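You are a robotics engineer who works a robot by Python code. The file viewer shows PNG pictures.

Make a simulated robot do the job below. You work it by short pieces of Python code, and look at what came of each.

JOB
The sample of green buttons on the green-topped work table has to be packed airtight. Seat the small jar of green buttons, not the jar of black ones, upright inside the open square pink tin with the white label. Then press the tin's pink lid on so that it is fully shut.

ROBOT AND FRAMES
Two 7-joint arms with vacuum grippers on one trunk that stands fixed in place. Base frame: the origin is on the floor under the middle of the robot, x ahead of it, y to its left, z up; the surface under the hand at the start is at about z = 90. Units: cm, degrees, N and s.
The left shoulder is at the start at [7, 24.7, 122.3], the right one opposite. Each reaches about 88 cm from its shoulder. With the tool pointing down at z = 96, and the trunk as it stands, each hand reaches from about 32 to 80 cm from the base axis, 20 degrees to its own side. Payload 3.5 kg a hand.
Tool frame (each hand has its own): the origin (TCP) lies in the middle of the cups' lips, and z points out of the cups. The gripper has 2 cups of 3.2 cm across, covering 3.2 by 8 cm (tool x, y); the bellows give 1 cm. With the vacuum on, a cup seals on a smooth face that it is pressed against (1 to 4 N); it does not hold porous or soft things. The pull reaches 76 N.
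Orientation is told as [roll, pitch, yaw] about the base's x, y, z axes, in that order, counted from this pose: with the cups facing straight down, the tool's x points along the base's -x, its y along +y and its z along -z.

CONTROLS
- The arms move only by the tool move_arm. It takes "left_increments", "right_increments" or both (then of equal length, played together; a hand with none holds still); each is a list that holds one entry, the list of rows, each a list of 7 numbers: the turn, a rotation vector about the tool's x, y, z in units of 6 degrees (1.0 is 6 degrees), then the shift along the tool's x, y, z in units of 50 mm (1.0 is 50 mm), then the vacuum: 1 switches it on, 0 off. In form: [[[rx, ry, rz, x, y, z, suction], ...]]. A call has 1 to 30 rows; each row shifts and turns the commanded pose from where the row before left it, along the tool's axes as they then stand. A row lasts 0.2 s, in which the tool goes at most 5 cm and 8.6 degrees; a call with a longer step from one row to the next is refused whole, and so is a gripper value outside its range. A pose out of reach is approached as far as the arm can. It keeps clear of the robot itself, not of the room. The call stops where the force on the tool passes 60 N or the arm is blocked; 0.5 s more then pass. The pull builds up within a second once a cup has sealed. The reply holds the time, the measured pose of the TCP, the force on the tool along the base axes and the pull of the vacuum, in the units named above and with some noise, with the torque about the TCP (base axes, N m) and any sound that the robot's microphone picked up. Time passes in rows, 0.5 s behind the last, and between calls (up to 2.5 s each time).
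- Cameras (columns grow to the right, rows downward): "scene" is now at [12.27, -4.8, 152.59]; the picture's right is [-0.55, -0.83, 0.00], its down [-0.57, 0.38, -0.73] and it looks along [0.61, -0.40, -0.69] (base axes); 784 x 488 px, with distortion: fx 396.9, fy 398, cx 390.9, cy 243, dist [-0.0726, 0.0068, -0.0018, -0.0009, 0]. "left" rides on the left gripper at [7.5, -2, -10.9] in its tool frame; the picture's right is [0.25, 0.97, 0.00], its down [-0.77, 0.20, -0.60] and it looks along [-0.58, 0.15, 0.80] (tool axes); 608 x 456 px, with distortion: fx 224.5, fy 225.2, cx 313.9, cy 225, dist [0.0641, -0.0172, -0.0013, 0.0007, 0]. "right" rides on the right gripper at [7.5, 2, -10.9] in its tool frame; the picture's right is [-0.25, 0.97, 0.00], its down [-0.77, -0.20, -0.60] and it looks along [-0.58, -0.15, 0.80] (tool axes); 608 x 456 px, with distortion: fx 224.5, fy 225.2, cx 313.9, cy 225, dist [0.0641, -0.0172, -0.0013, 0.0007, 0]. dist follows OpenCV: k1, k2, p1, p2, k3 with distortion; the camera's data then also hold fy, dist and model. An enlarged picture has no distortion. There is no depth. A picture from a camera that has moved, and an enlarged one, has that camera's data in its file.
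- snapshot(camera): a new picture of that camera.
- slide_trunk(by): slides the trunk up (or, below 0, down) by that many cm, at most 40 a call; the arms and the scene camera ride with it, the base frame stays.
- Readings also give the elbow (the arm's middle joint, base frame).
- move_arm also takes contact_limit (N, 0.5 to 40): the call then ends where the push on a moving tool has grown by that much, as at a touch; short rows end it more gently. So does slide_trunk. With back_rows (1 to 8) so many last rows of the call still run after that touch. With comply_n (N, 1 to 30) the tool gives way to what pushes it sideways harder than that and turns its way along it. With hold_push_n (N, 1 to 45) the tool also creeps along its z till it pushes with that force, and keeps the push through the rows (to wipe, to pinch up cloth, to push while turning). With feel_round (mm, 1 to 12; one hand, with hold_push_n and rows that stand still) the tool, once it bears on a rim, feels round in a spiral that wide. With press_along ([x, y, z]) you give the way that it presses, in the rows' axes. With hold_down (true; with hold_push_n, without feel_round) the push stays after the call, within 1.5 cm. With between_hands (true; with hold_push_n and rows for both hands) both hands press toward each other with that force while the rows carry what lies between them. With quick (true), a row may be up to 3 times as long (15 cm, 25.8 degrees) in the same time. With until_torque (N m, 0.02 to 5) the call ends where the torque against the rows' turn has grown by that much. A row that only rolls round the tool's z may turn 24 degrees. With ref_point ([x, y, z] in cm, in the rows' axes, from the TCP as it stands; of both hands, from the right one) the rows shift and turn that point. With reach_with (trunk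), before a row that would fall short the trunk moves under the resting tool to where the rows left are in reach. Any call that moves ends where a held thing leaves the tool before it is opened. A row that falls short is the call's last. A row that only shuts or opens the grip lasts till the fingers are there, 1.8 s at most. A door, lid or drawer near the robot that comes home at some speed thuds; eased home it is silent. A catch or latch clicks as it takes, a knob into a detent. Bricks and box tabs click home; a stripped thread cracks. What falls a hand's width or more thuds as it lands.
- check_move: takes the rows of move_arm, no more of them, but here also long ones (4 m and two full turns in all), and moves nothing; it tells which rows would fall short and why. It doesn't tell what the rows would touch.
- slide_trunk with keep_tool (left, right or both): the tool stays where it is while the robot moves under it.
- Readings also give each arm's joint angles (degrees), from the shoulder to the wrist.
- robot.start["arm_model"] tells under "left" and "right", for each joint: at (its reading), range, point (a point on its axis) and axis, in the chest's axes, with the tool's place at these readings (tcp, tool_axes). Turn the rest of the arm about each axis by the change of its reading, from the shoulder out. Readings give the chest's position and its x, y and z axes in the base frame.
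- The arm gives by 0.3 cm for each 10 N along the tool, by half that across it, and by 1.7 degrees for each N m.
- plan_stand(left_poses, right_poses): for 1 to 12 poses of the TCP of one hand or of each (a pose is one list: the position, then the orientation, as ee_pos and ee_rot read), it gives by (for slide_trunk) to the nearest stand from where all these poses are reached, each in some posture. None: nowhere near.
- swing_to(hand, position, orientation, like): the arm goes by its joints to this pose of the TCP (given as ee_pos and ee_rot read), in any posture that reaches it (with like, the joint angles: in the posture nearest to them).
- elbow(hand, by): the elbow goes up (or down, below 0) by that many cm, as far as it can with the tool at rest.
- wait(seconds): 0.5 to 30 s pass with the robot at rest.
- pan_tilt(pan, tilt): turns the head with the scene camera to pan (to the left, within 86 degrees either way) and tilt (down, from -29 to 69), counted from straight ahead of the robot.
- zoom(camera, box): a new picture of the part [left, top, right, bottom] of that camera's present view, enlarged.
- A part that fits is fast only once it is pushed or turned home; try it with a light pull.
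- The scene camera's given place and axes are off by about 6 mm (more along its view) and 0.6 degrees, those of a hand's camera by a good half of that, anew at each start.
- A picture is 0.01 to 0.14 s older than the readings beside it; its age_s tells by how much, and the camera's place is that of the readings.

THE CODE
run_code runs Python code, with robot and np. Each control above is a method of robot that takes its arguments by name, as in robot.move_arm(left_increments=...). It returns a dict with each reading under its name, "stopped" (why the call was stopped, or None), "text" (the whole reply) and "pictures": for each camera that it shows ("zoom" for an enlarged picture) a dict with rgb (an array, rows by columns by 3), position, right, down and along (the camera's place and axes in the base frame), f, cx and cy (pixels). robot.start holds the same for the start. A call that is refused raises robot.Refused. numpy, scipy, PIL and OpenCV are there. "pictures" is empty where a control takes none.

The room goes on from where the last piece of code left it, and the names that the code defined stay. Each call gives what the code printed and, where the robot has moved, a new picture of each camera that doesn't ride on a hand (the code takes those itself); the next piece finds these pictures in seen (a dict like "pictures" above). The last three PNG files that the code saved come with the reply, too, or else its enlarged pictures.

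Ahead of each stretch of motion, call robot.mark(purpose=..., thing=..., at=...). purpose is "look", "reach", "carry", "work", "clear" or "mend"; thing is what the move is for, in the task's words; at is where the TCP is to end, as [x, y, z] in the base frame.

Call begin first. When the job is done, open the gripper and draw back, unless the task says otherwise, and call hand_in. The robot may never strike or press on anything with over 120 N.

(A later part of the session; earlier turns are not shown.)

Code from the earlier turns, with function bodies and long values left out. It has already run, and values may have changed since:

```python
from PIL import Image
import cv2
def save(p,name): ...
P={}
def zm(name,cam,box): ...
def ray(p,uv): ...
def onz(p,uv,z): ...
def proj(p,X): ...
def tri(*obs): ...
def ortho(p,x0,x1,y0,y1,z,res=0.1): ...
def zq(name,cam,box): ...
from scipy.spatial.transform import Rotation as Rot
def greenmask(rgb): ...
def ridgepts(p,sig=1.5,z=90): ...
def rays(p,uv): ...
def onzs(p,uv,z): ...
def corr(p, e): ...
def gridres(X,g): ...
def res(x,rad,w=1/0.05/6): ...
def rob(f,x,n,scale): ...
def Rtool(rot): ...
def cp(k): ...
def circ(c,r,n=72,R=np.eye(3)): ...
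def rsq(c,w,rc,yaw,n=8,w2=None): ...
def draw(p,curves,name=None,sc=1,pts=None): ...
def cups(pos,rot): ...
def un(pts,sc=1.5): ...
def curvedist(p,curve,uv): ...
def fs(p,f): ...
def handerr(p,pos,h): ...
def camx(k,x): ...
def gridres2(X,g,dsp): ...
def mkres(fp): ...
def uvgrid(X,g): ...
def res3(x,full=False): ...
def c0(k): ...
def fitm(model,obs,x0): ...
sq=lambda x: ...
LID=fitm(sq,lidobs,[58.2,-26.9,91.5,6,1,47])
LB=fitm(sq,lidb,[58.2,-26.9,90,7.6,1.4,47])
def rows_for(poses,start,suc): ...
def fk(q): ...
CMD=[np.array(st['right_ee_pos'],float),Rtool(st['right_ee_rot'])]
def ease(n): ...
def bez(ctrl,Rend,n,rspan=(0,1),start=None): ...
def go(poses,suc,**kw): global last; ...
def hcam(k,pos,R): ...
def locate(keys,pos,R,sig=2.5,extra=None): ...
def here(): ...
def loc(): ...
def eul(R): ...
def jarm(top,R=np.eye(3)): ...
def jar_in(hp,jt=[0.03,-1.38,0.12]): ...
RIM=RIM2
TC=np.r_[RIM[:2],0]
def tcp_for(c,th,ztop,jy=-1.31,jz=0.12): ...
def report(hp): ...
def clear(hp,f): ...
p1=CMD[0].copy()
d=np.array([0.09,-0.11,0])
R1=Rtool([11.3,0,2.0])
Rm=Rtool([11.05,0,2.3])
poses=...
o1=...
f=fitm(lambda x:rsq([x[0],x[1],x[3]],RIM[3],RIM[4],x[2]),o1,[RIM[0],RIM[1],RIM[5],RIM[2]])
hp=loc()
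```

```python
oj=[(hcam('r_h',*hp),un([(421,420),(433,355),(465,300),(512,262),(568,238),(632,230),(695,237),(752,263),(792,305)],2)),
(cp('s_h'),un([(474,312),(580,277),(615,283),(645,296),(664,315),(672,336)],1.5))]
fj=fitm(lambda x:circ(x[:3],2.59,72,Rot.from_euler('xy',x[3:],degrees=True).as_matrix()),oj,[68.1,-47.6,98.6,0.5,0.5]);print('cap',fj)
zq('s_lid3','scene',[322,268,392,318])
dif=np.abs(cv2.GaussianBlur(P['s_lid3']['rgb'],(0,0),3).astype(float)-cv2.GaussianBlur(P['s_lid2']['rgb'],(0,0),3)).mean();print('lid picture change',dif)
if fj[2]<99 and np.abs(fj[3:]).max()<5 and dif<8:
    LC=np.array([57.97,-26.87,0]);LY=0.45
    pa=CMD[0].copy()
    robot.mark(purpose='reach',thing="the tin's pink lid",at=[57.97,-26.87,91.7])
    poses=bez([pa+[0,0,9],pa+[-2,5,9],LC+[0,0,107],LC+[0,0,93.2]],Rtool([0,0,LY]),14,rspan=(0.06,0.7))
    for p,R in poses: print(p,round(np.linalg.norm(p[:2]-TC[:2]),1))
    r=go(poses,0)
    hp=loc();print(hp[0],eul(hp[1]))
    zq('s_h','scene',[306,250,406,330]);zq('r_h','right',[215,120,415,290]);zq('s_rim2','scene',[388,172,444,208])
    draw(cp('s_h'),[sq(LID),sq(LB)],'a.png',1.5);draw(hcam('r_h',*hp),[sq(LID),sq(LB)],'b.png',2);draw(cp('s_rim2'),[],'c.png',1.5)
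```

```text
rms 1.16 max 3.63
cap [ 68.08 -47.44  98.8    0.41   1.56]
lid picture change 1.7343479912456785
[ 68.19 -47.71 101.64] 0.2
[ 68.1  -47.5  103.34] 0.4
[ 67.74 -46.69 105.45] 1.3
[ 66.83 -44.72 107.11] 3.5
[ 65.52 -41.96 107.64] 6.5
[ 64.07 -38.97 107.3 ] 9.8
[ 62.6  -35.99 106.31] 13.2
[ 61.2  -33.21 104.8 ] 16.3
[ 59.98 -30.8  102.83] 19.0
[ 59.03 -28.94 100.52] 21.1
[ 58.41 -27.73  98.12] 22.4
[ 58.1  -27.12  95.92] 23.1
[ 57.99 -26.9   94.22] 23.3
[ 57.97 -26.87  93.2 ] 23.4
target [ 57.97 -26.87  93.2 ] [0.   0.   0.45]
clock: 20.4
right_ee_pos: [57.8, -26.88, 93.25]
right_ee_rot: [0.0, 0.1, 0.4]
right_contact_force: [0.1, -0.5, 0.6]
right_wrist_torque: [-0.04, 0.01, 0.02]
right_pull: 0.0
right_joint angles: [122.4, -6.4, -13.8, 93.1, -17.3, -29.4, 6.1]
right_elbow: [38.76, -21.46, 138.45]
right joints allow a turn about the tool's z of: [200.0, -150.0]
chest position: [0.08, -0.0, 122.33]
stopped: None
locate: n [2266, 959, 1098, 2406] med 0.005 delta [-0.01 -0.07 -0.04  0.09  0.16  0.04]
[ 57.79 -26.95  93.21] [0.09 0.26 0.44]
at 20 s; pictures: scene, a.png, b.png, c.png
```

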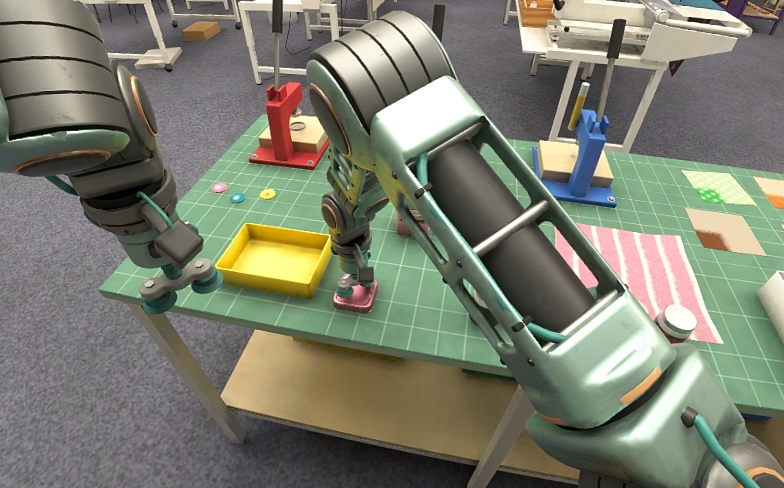

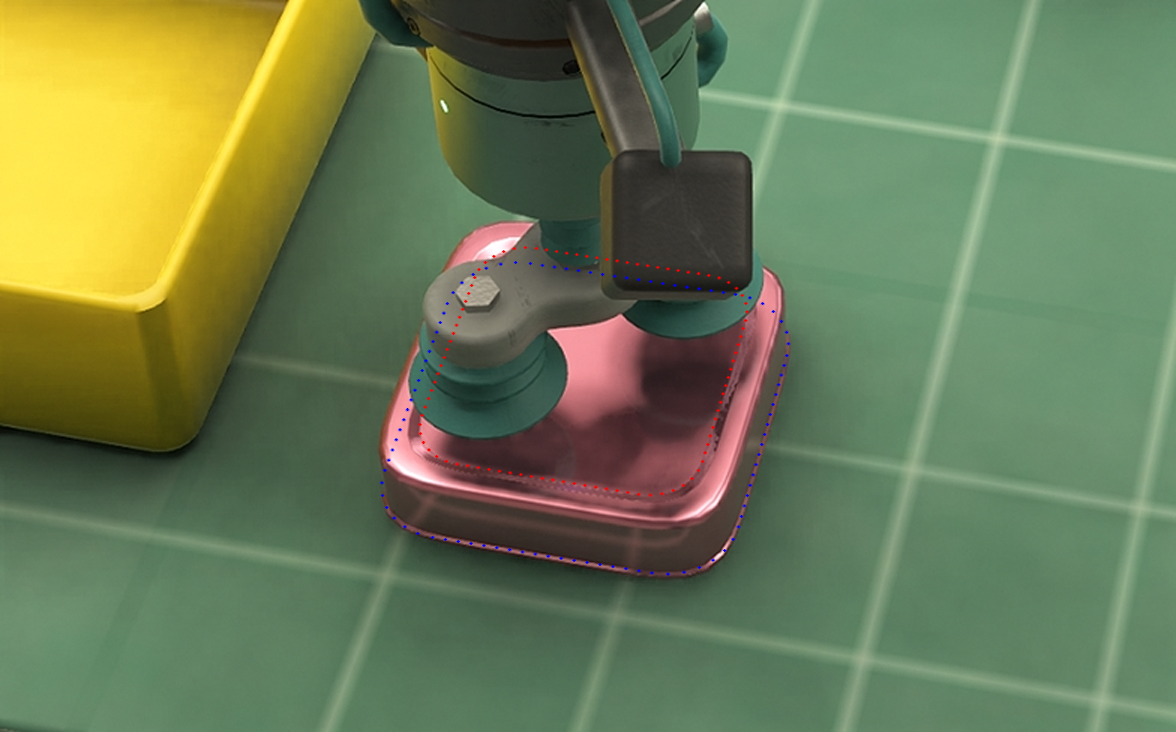

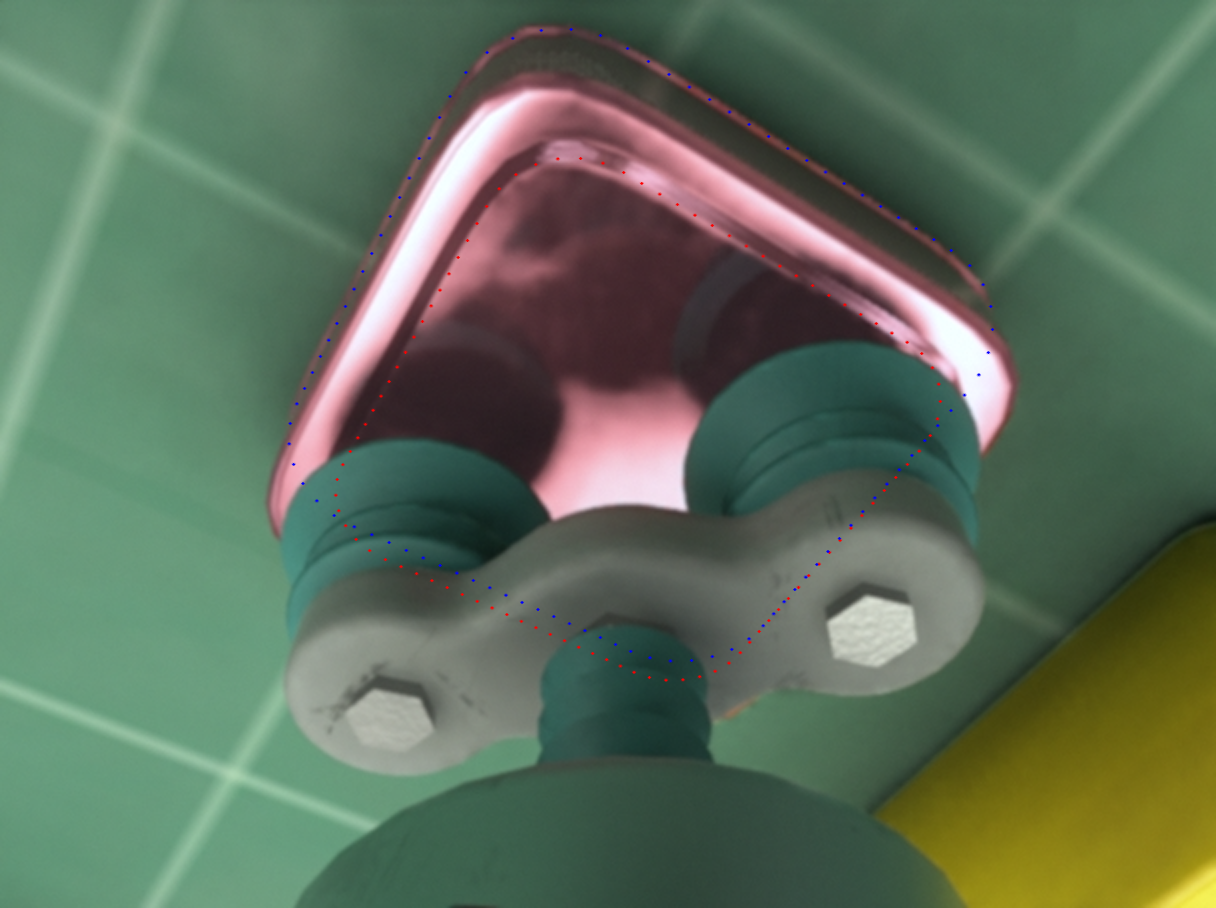

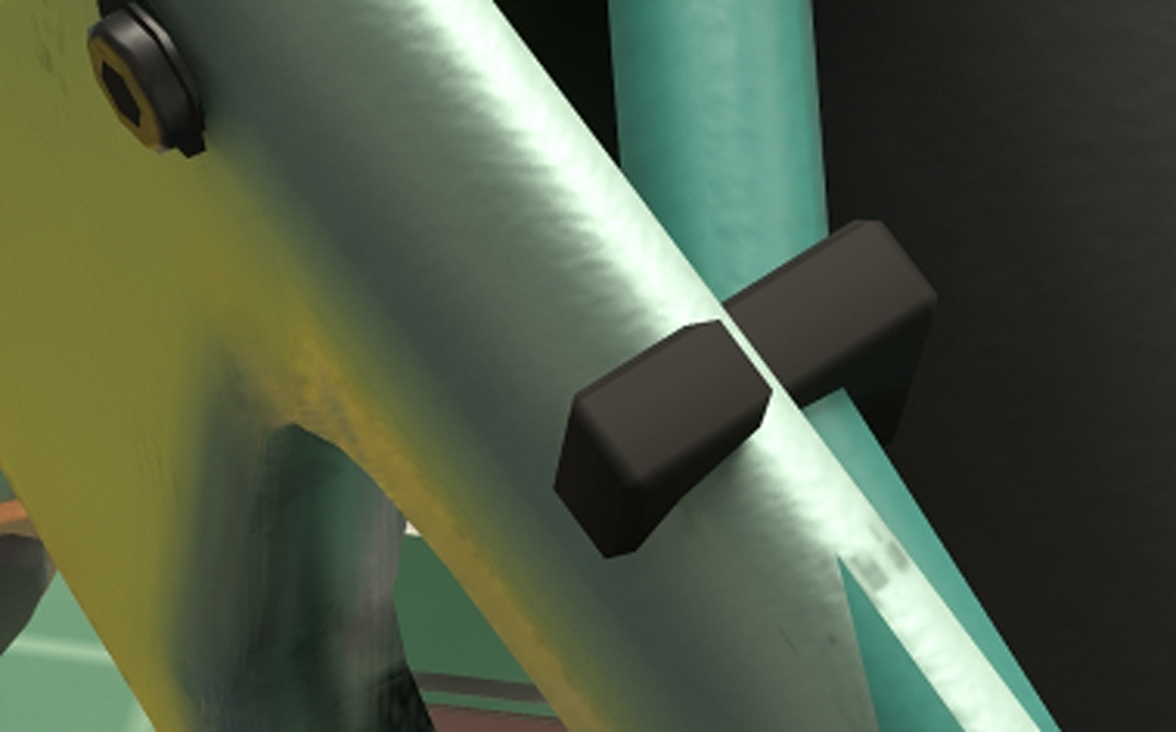

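```python
hpl=hp;P['r_lid_hover']=P['r_h']
p2=CMD[0]+[0.14,0.07,0];Rl=CMD[1]
poses=[(np.r_[p2[:2],z],Rl) for z in (92.7,92.25,91.95,91.75,91.55,91.4,91.4)]
r=go(poses,1,contact_limit=6)
hp=loc();print(hp[0],eul(hp[1]))
zq('s_h','scene',[306,250,406,330]);zq('r_h','right',[215,120,415,290]);zq('l_h','left',[0,125,100,225])
draw(cp('s_h'),[sq(LID),sq(LB)],'a.png',1.5);draw(hcam('r_h',*hp),[sq(LID),sq(LB)],'b.png',2);draw(cp('l_h'),[sq(RIM)],'c.png',1.5);
```

```text
target [ 58.11 -26.8   91.4 ] [0.   0.   0.45]
clock: 22.2
right_ee_pos: [58.16, -26.88, 91.83]
right_ee_rot: [0.0, 0.0, 0.4]
right_contact_force: [0.1, -0.7, -0.5]
right_wrist_torque: [-0.02, -0.01, 0.0]
right_pull: 75.8
right_joint angles: [120.3, -6.2, -13.6, 91.6, -16.9, -28.8, 6.2]
right_elbow: [38.93, -21.55, 137.6]
right joints allow a turn about the tool's z of: [210.0, -170.0]
chest position: [0.03, 0.02, 122.32]
stopped in row 7 (right hand): the force on the tool changed by as much as was asked; the commanded pose now lies on the row's line, as far along as the tool got
stopped: stopped in row 7 (right hand): the force on the tool changed by as much as was asked; the commanded pose now lies on the row's line, as far along as the tool got
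locate: n [1846, 949, 1048, 2337] med 0.0049 delta [-0.07 -0.02  0.04  0.08  0.22  0.04]
[ 58.09 -26.9   91.87] [0.08 0.22 0.44]
at 22 s; pictures: scene, a.png, b.png, c.png
```

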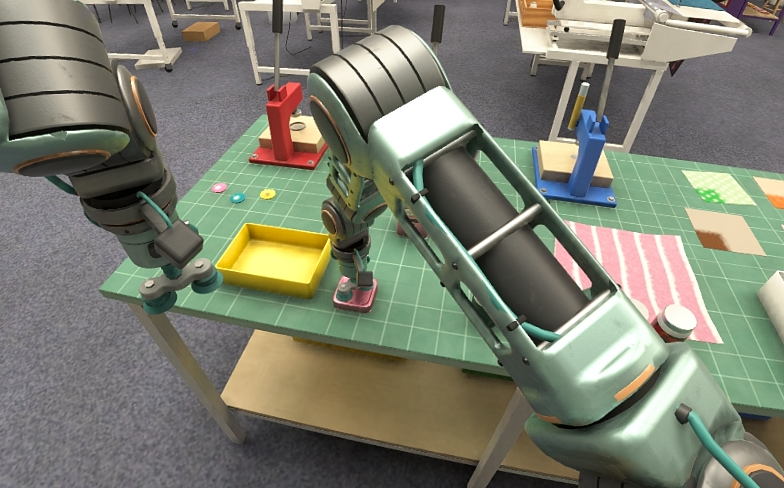

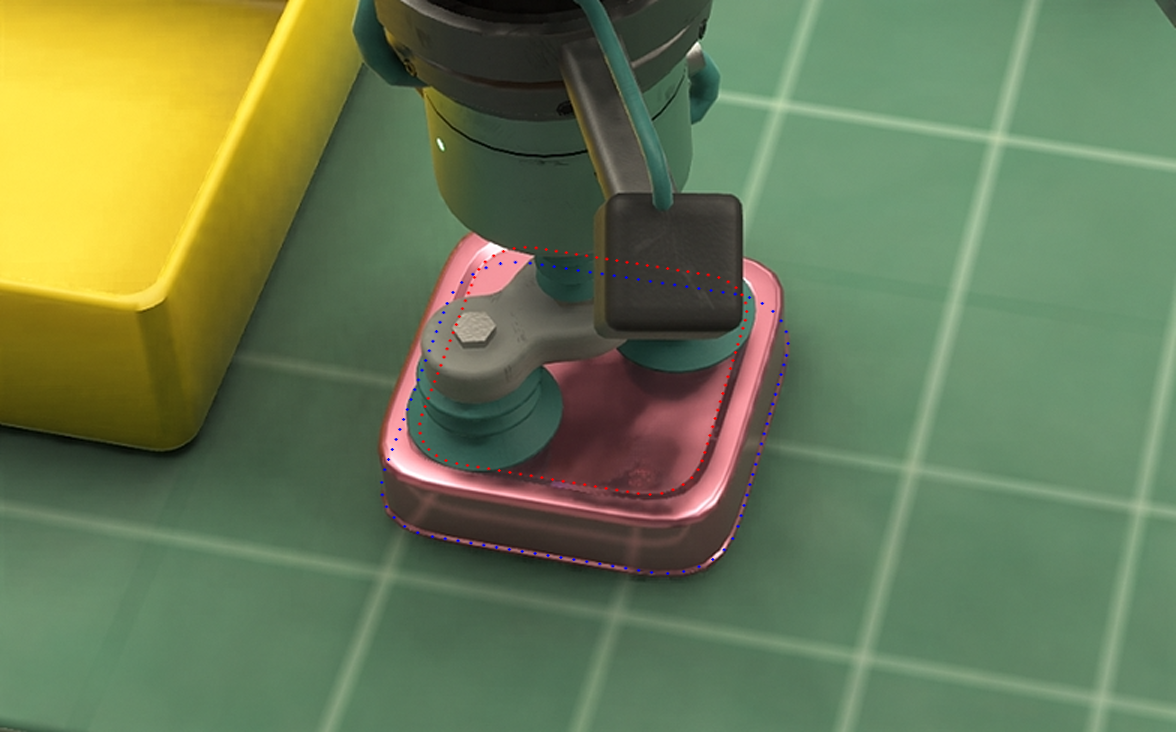

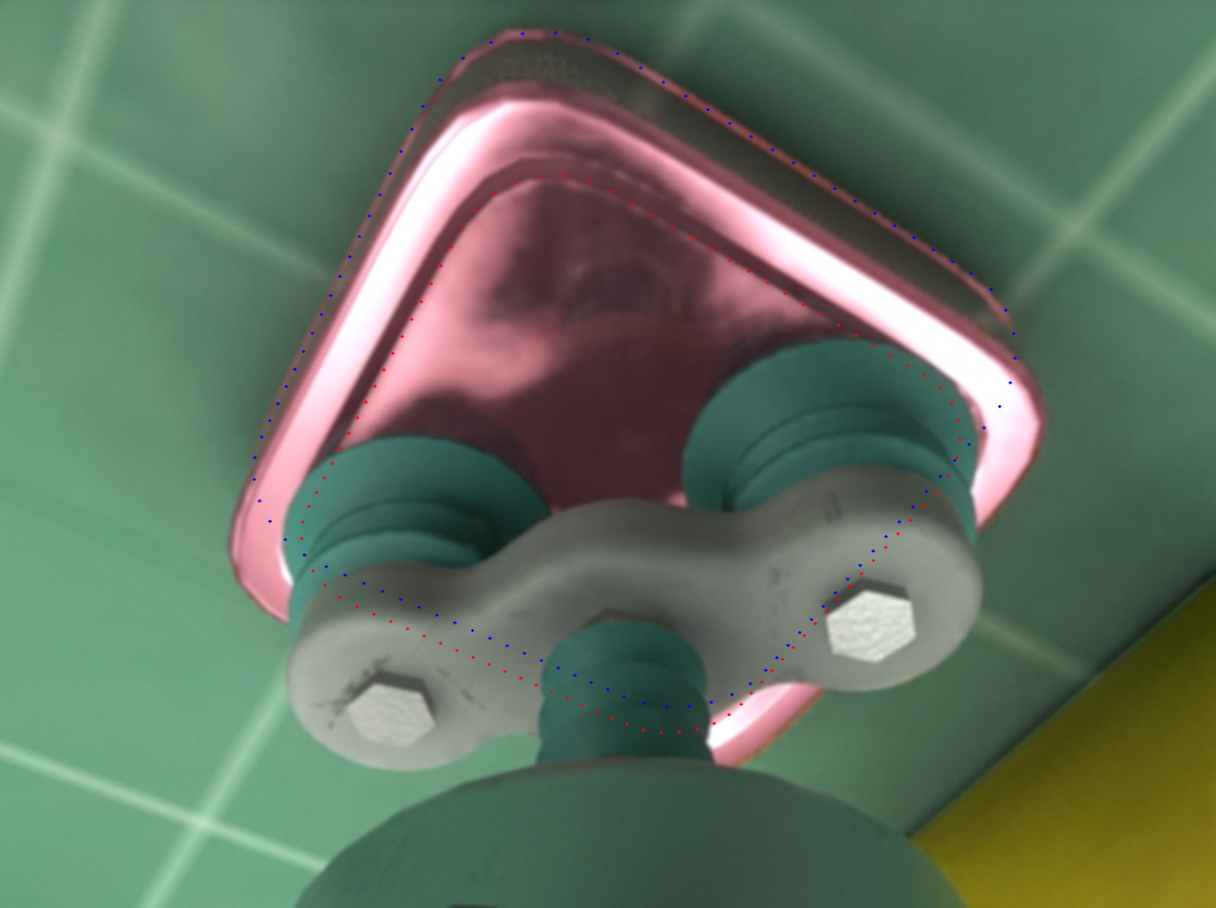

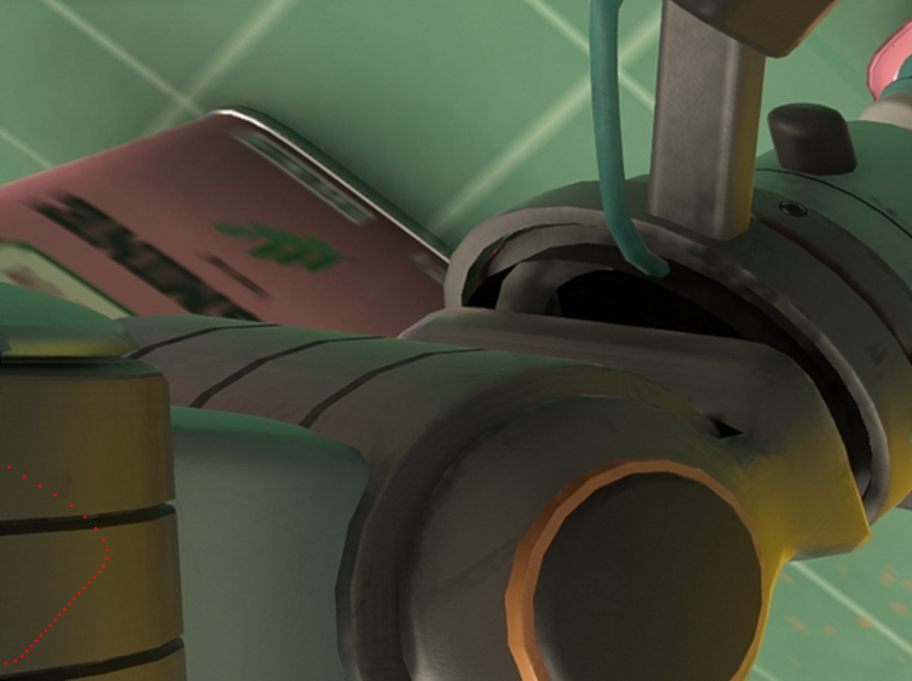

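```python
hpg=hp;P['r_lid_grip']=P['r_h']
CMD[0]=np.r_[p2[:2],91.85];CMD[1]=Rl
H=np.array([68.23,-48.0,105.2]);pa=CMD[0].copy()
robot.mark(purpose='carry',thing="the tin's pink lid",at=[68.2,-48.0,103.0])
poses=bez([pa+[0,0,14],[60,-31,109],H+[-2,4,2.2],H],Rtool([0,0,1.7]),14,rspan=(0.1,0.9))
for p,R in poses: print(p,round(np.linalg.norm(p[:2]-TC[:2]),1),round(p[2]-1.85-101.25,1))
r=go(poses,1)
hp=loc();print(hp[0],eul(hp[1]))
zq('s_h','scene',[384,163,448,208]);zq('r_h','right',[215,120,415,290]);zq('l_h','left',[0,160,80,240])
draw(cp('s_h'),[],'a.png',1.5);draw(hcam('r_h',*hp),[],'b.png',2);draw(cp('l_h'),[],'c.png',1.5);
```

```text
[ 58.11 -26.81  92.83] 23.4 -10.3
[ 58.14 -26.86  94.48] 23.3 -8.6
[ 58.22 -27.05  96.68] 23.1 -6.4
[ 58.44 -27.52  99.28] 22.6 -3.8
[ 58.9  -28.52 102.05] 21.5 -1.0
[ 59.77 -30.36 104.52] 19.4 1.4
[ 60.99 -32.97 106.14] 16.6 3.0
[ 62.38 -35.89 106.91] 13.3 3.8
[ 63.76 -38.78 107.1 ] 10.1 4.0
[ 65.05 -41.47 106.93] 7.1 3.8
[ 66.19 -43.84 106.55] 4.5 3.5
[ 67.14 -45.78 106.07] 2.4 3.0
[ 67.83 -47.19 105.58] 0.8 2.5
[ 68.23 -48.   105.2 ] 0.1 2.1
target [ 68.23 -48.   105.2 ] [0.  0.  1.7]
clock: 25.4
right_ee_pos: [68.08, -48.24, 105.24]
right_ee_rot: [0.1, 0.1, 1.4]
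right_contact_force: [0.1, -0.7, 0.4]
right_wrist_torque: [-0.05, -0.01, -0.02]
right_pull: 75.1
right_joint angles: [115.3, 18.3, -17.6, 46.4, -21.5, -66.5, -5.5]
right_elbow: [38.94, -36.9, 133.9]
right joints allow a turn about the tool's z of: [250.0, -200.0]
chest position: [0.05, -0.0, 122.33]
stopped: None
locate: n [2987, 2222, 2289, 2064] med 0.007000000000000001 delta [-0.02  0.05 -0.08  0.09  0.11  0.07]
[ 68.06 -48.19 105.16] [0.2  0.21 1.47]
at 25 s; pictures: scene, a.png, b.png, c.png
```

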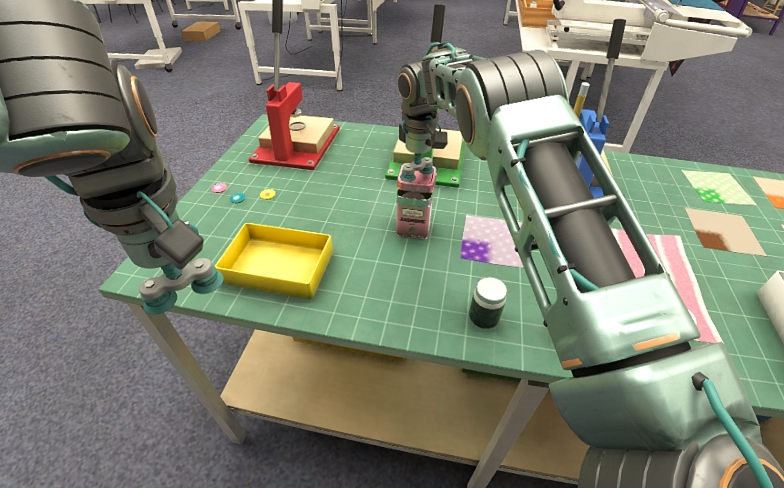

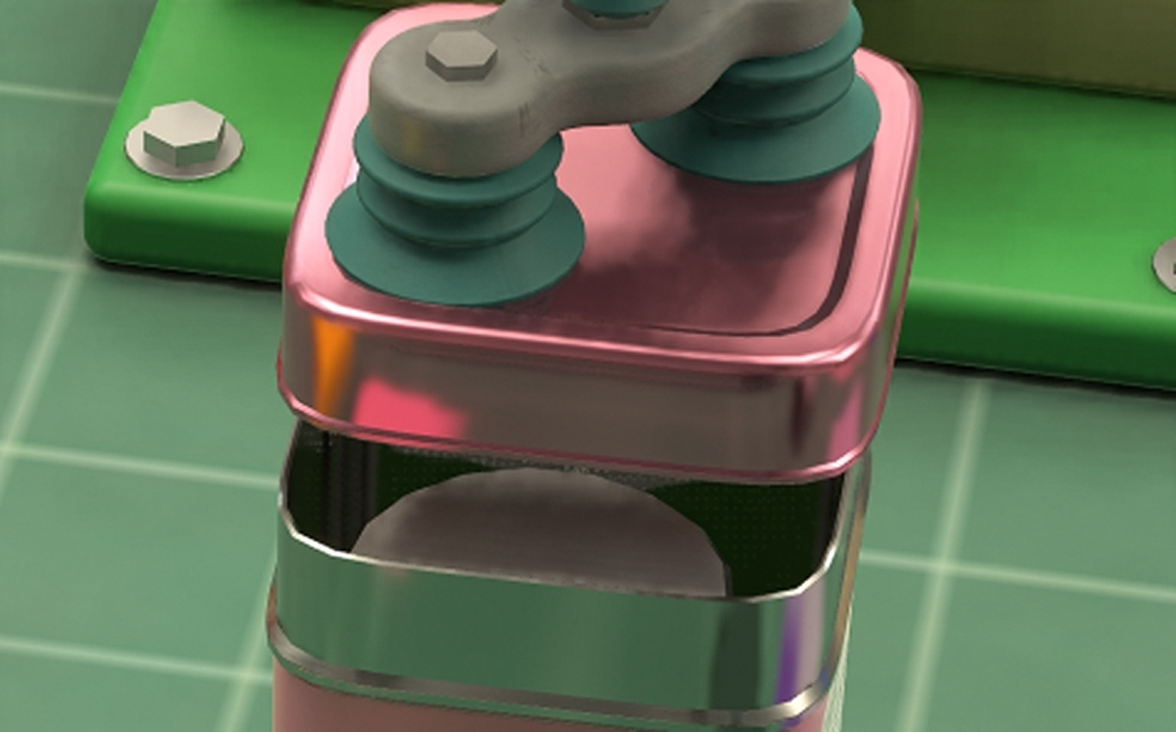

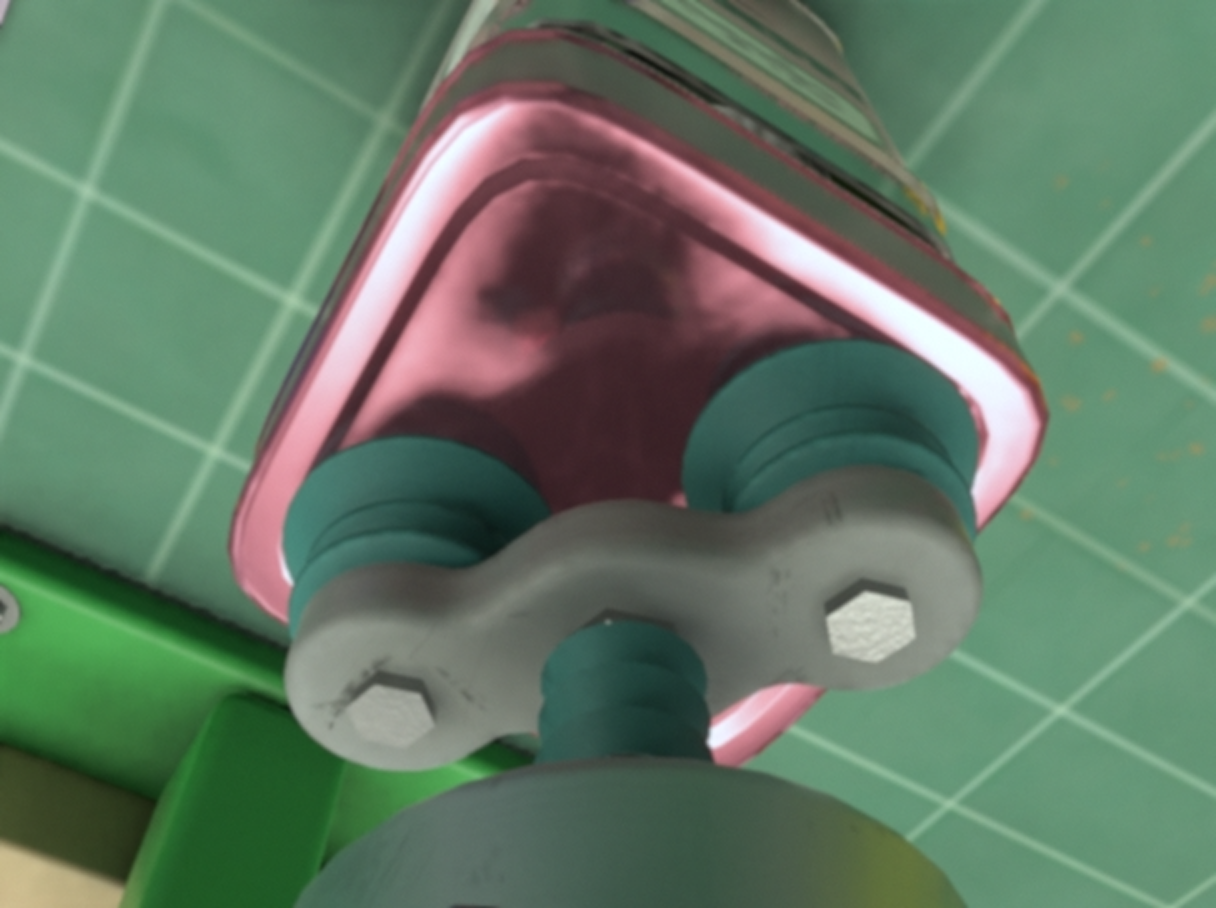

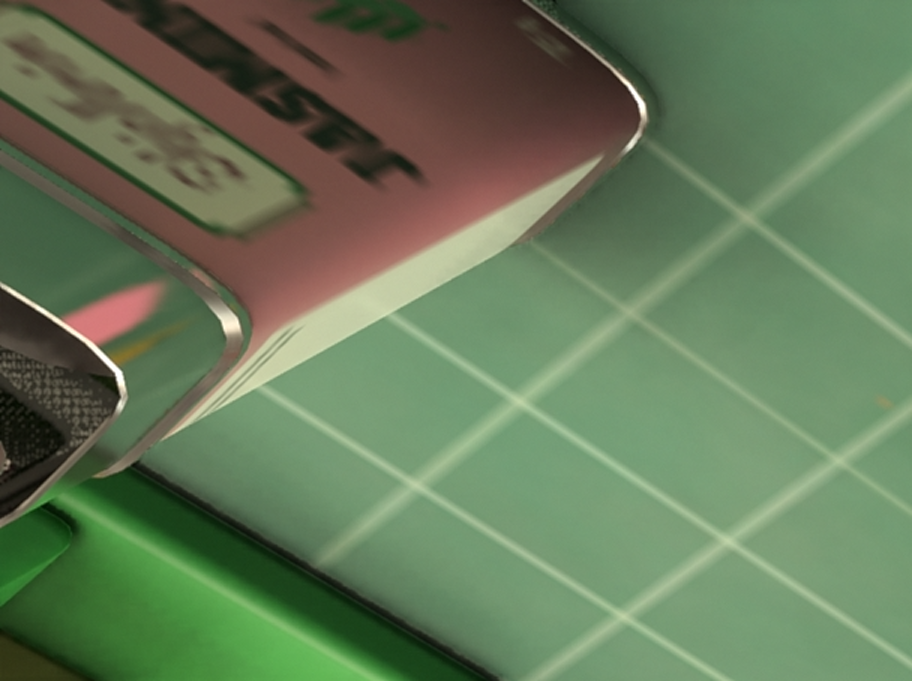

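```python
ot=[(cp('s_h'),un([(292,445),(283,480),(281,503),(297,535),(337,555),(400,566),(550,581),(700,595),(755,600),(800,592),(826,570),(838,525),(845,485)])),
(cp('l_h'),un([(5,288),(60,323),(100,354),(119,375),(122,402),(100,435),(55,477),(20,510)])),
(hcam('r_h',*hp),un([(545,24),(585,26),(635,47),(720,98),(800,147),(870,190),(915,222)],2))]
T2=fitm(lambda x:rsq([x[0],x[1],101.25],RIM[3],RIM[4],x[2]),ot,[68.1,-48,47]);print('tin',T2)
print('tin free z',fitm(lambda x:rsq([x[0],x[1],x[3]],RIM[3],RIM[4],x[2]),ot,[68.1,-48,47,101.25]))
ol=[(cp('s_h'),un([(280,375),(295,408),(335,428),(400,440),(550,455),(700,470),(785,477),(838,468),(868,442),(885,385),(900,305),(914,230)])),
(hcam('r_h',*hp),un([(300,385),(345,290),(400,172),(445,85),(475,50),(512,34),(555,33),(605,48),(700,104),(800,165),(900,228),(965,274),(1002,310)],2))]
L2=fitm(sq,ol,[68,-48.1,103.4,7.72,1.5,46.5]);print('lid bead',L2)
Rrel=hp[1]@hpg[1].T
print('lid by grip',hp[0]+Rrel@(LB[:3]-hpg[0]),hp[0]+Rrel@(LID[:3]-hpg[0]),45.5+Rot.from_matrix(Rrel).as_euler('xyz',degrees=True)[2],Rot.from_matrix(Rrel).as_euler('xyz',degrees=True))
RIM=np.array([T2[0],T2[1],101.25,RIM[3],RIM[4],T2[2]])
draw(cp('s_h'),[sq(RIM),sq(L2)],'a.png',1.5);draw(hcam('r_h',*hp),[sq(RIM),sq(L2)],'b.png',2);
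```

```text
rms 1.25 max 2.44
tin [ 68.11 -48.05  46.56]
  rms 1.18 max 3.07
tin free z [ 68.1  -48.04  46.69 101.28]
  rms 1.77 max 4.18
lid bead [ 67.92 -48.13 103.42   7.57   1.34  46.53]
lid by grip [ 67.97 -48.14 103.44] [ 67.92 -48.15 104.99] 46.522702163937026 [ 0.12 -0.01  1.02]
at 25 s; pictures: a.png, b.png
```

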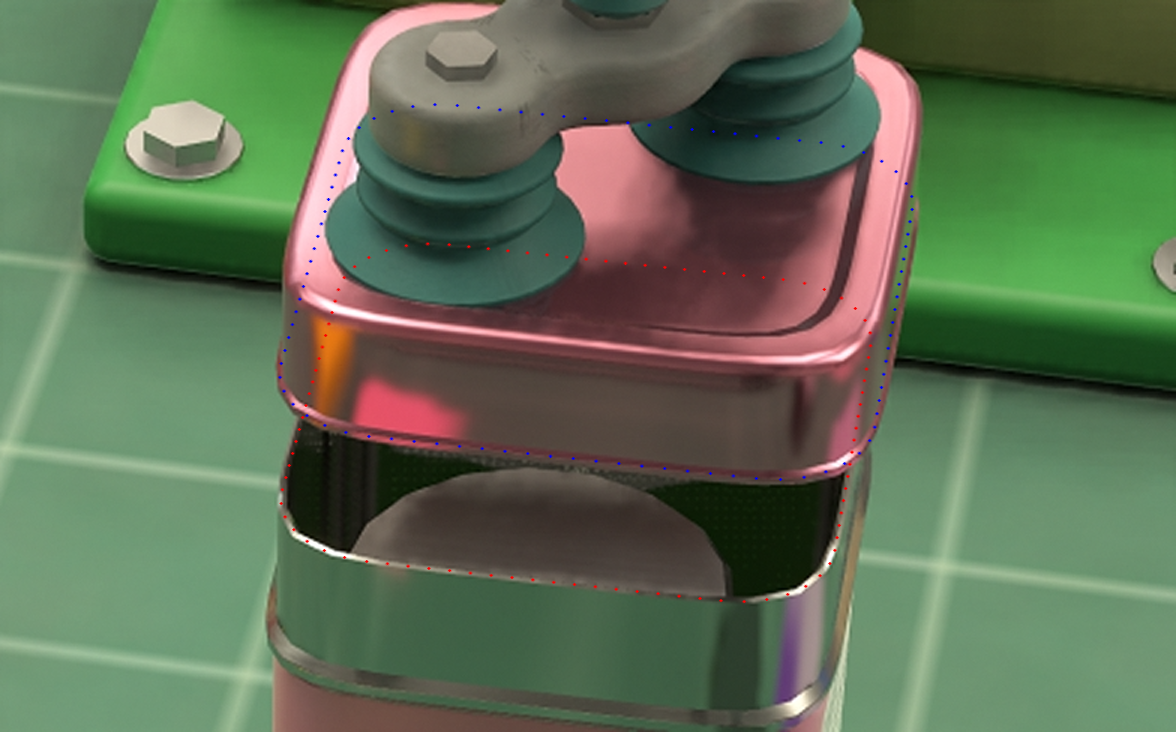

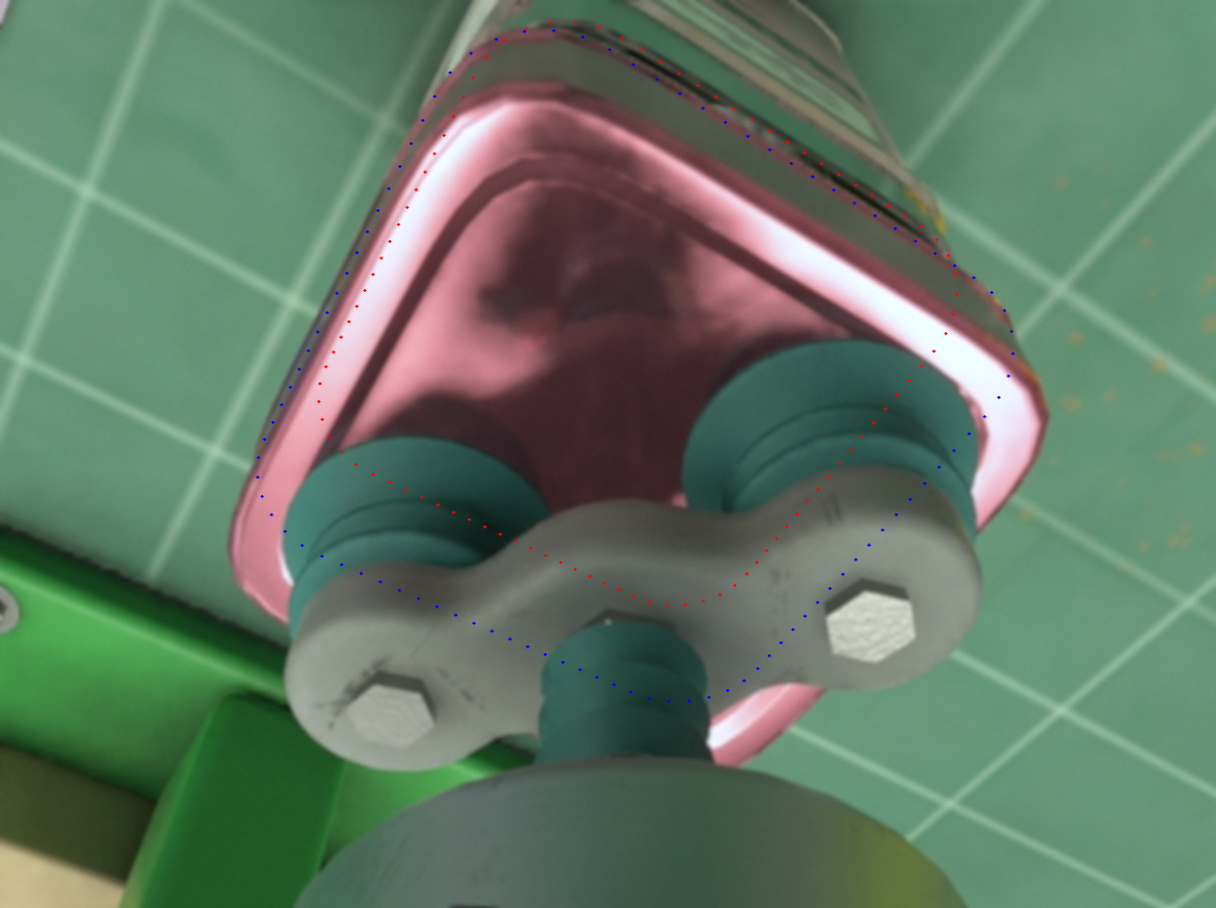

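```python
lid_t=hp[1].T@(np.array([67.94,-48.14,103.43])-hp[0]);yaw_t=46.53-eul(hp[1])[2]
Rc=Rtool([0,0,1.7]);p3=np.array([68.28,-48.0,0])
poses=[(p3+[0,0,z],Rc) for z in (104.7,104.15,103.75,103.5,103.4)]
r=go(poses,1,contact_limit=4)
def lidrep():
    global hp
    hp=loc();X=hp[0]+hp[1]@lid_t;print(hp[0],eul(hp[1]),'lid-tin',X-RIM[:3],'yaw',eul(hp[1])[2]+yaw_t-RIM[5])
    zq('s_h','scene',[384,168,448,213]);zq('r_h','right',[215,110,415,280]);zq('l_h','left',[0,160,80,240])
    draw(cp('s_h'),[sq(RIM)],'a.png',1.5);draw(hcam('r_h',*hp),[],'b.png',1.5);draw(cp('l_h'),[sq(RIM)],'c.png',1.5)
lidrep()
```

```text
target [ 68.28 -48.   103.4 ] [0.  0.  1.7]
clock: 26.8
right_ee_pos: [68.22, -48.08, 103.3]
right_ee_rot: [0.1, 0.1, 1.4]
right_contact_force: [-0.1, 0.7, 0.6]
right_wrist_torque: [-0.01, 0.04, 0.0]
right_pull: 75.7
right_joint angles: [113.5, 18.3, -17.2, 46.1, -21.2, -65.0, -5.5]
right_elbow: [39.25, -36.59, 132.96]
right joints allow a turn about the tool's z of: [250.0, -200.0]
chest position: [0.04, 0.02, 122.32]
stopped: None
locate: n [2851, 2230, 2445, 2218] med 0.007000000000000001 delta [-0.03  0.07  0.05  0.06  0.1   0.06]
[ 68.19 -48.01 103.35] [0.16 0.2  1.46] lid-tin [-0.03  0.08  0.37] yaw -0.03534031708294094
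at 27 s; pictures: scene, a.png, b.png, c.png
```

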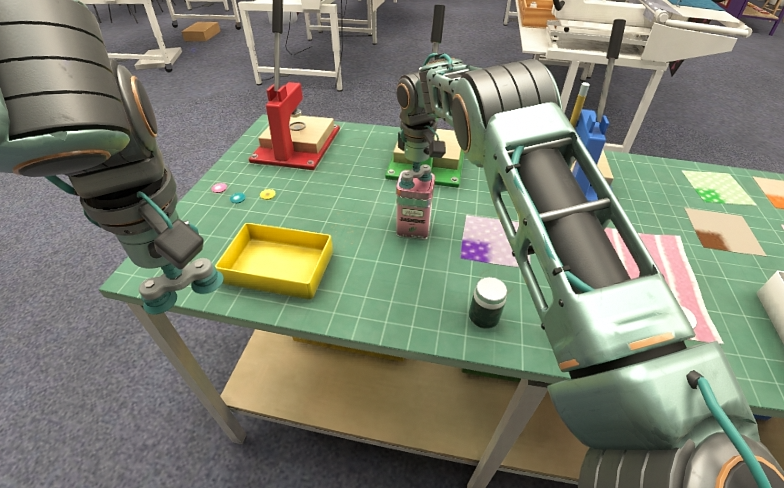

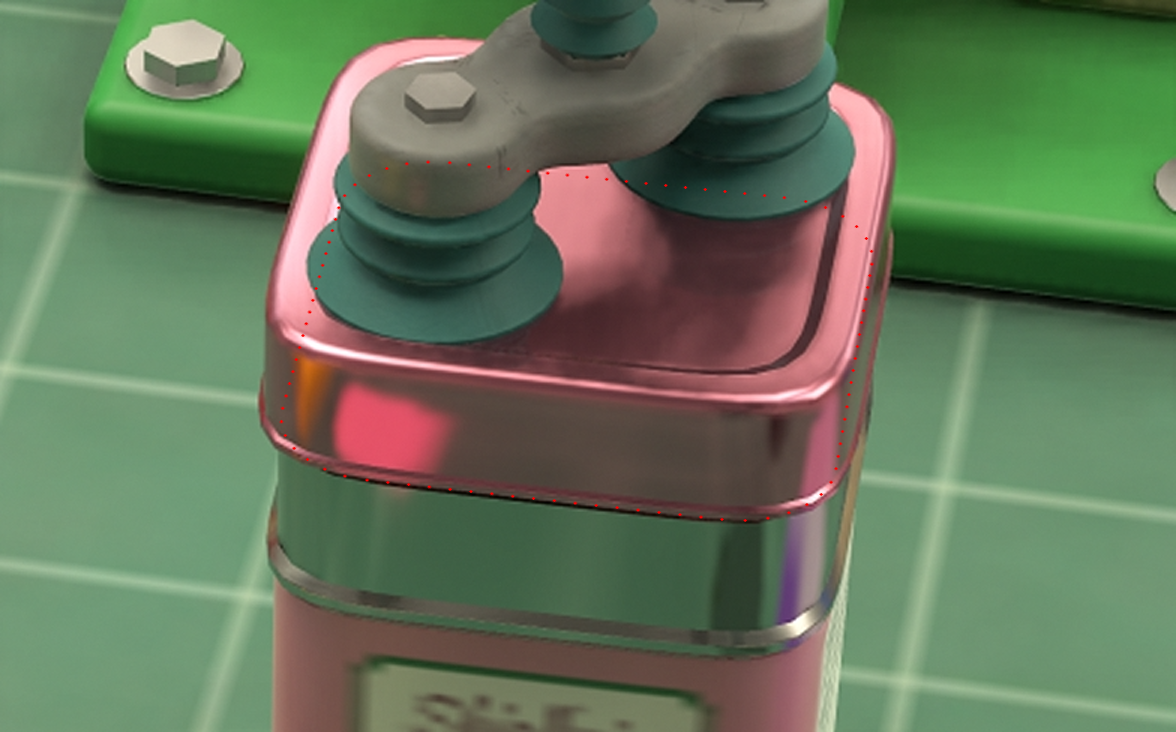

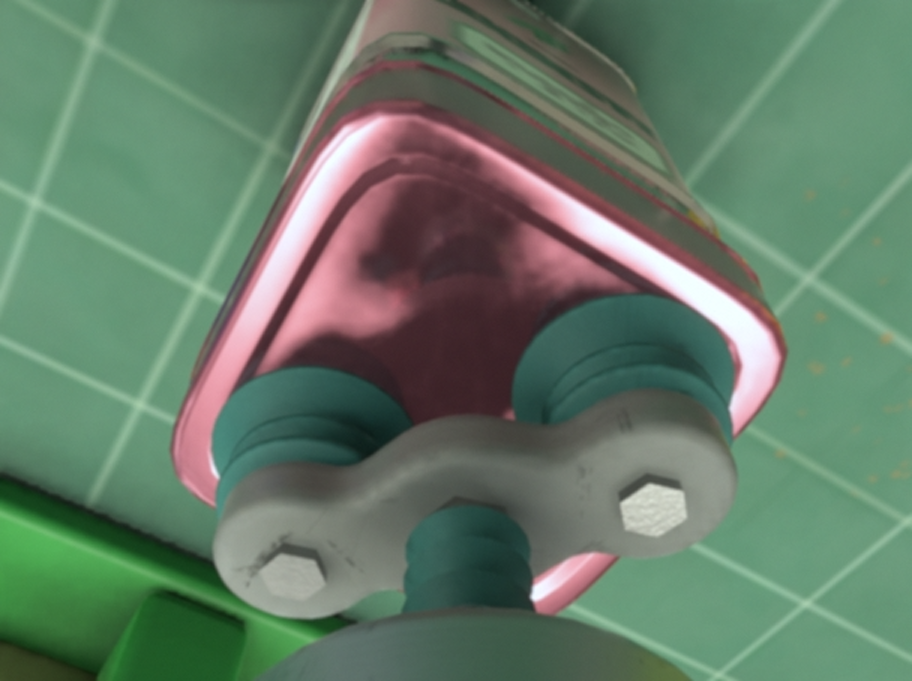

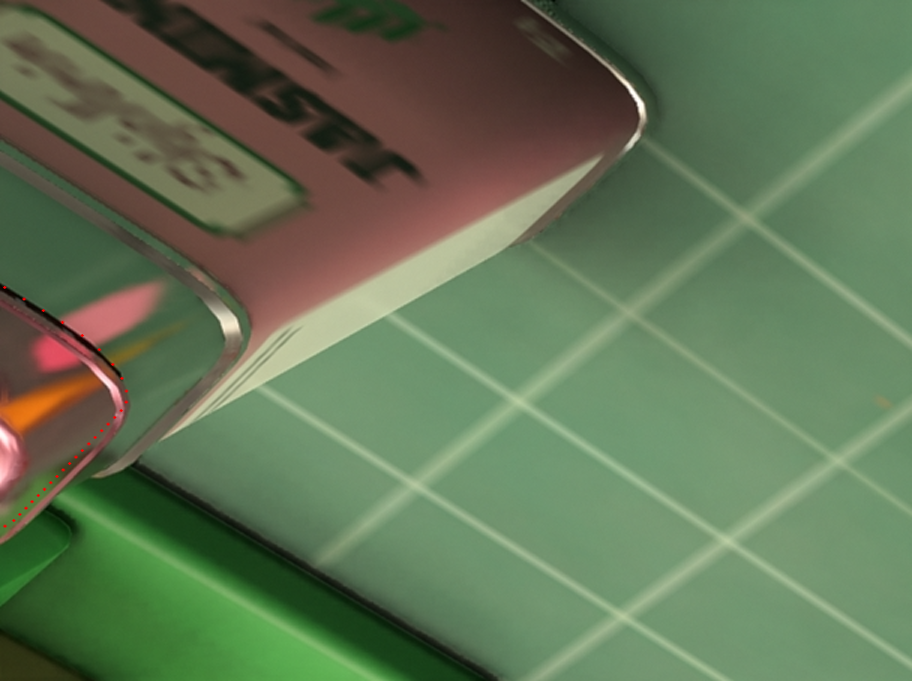

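```python
robot.mark(purpose='work',thing="the tin's pink lid",at=[68.22,-48.09,101.4])
p3=np.array([68.30,-48.08,0])
poses=[(p3+[0,0,z],Rc) for z in np.arange(103.25,100.3,-0.2)]
r=go(poses,1,contact_limit=12)
lidrep()
```

```text
target [ 68.3  -48.08 100.45] [0.  0.  1.7]
clock: 30.0
right_ee_pos: [68.29, -48.15, 101.58]
right_ee_rot: [-0.2, -0.1, 1.4]
right_contact_force: [-1.0, -2.0, -0.6]
right_wrist_torque: [0.04, 0.07, 0.02]
right_pull: 75.5
right_joint angles: [111.7, 18.4, -17.0, 45.8, -20.9, -63.3, -5.7]
right_elbow: [39.38, -36.66, 131.95]
right joints allow a turn about the tool's z of: [250.0, -200.0]
chest position: [-0.03, 0.06, 122.23]
heard: snap
stopped in row 13 (right hand): the force on the tool changed by as much as was asked; the commanded pose now lies on the row's line, as far along as the tool got
stopped: stopped in row 13 (right hand): the force on the tool changed by as much as was asked; the commanded pose now lies on the row's line, as far along as the tool got
locate: n [2775, 2257, 2643, 2270] med 0.0064 delta [-0.02  0.07 -0.    0.23  0.09  0.07]
[ 68.27 -48.08 101.58] [ 0.04 -0.02  1.47] lid-tin [ 0.05  0.01 -1.41] yaw -0.024539619332593077
at 30 s; pictures: scene, a.png, b.png, c.png
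```

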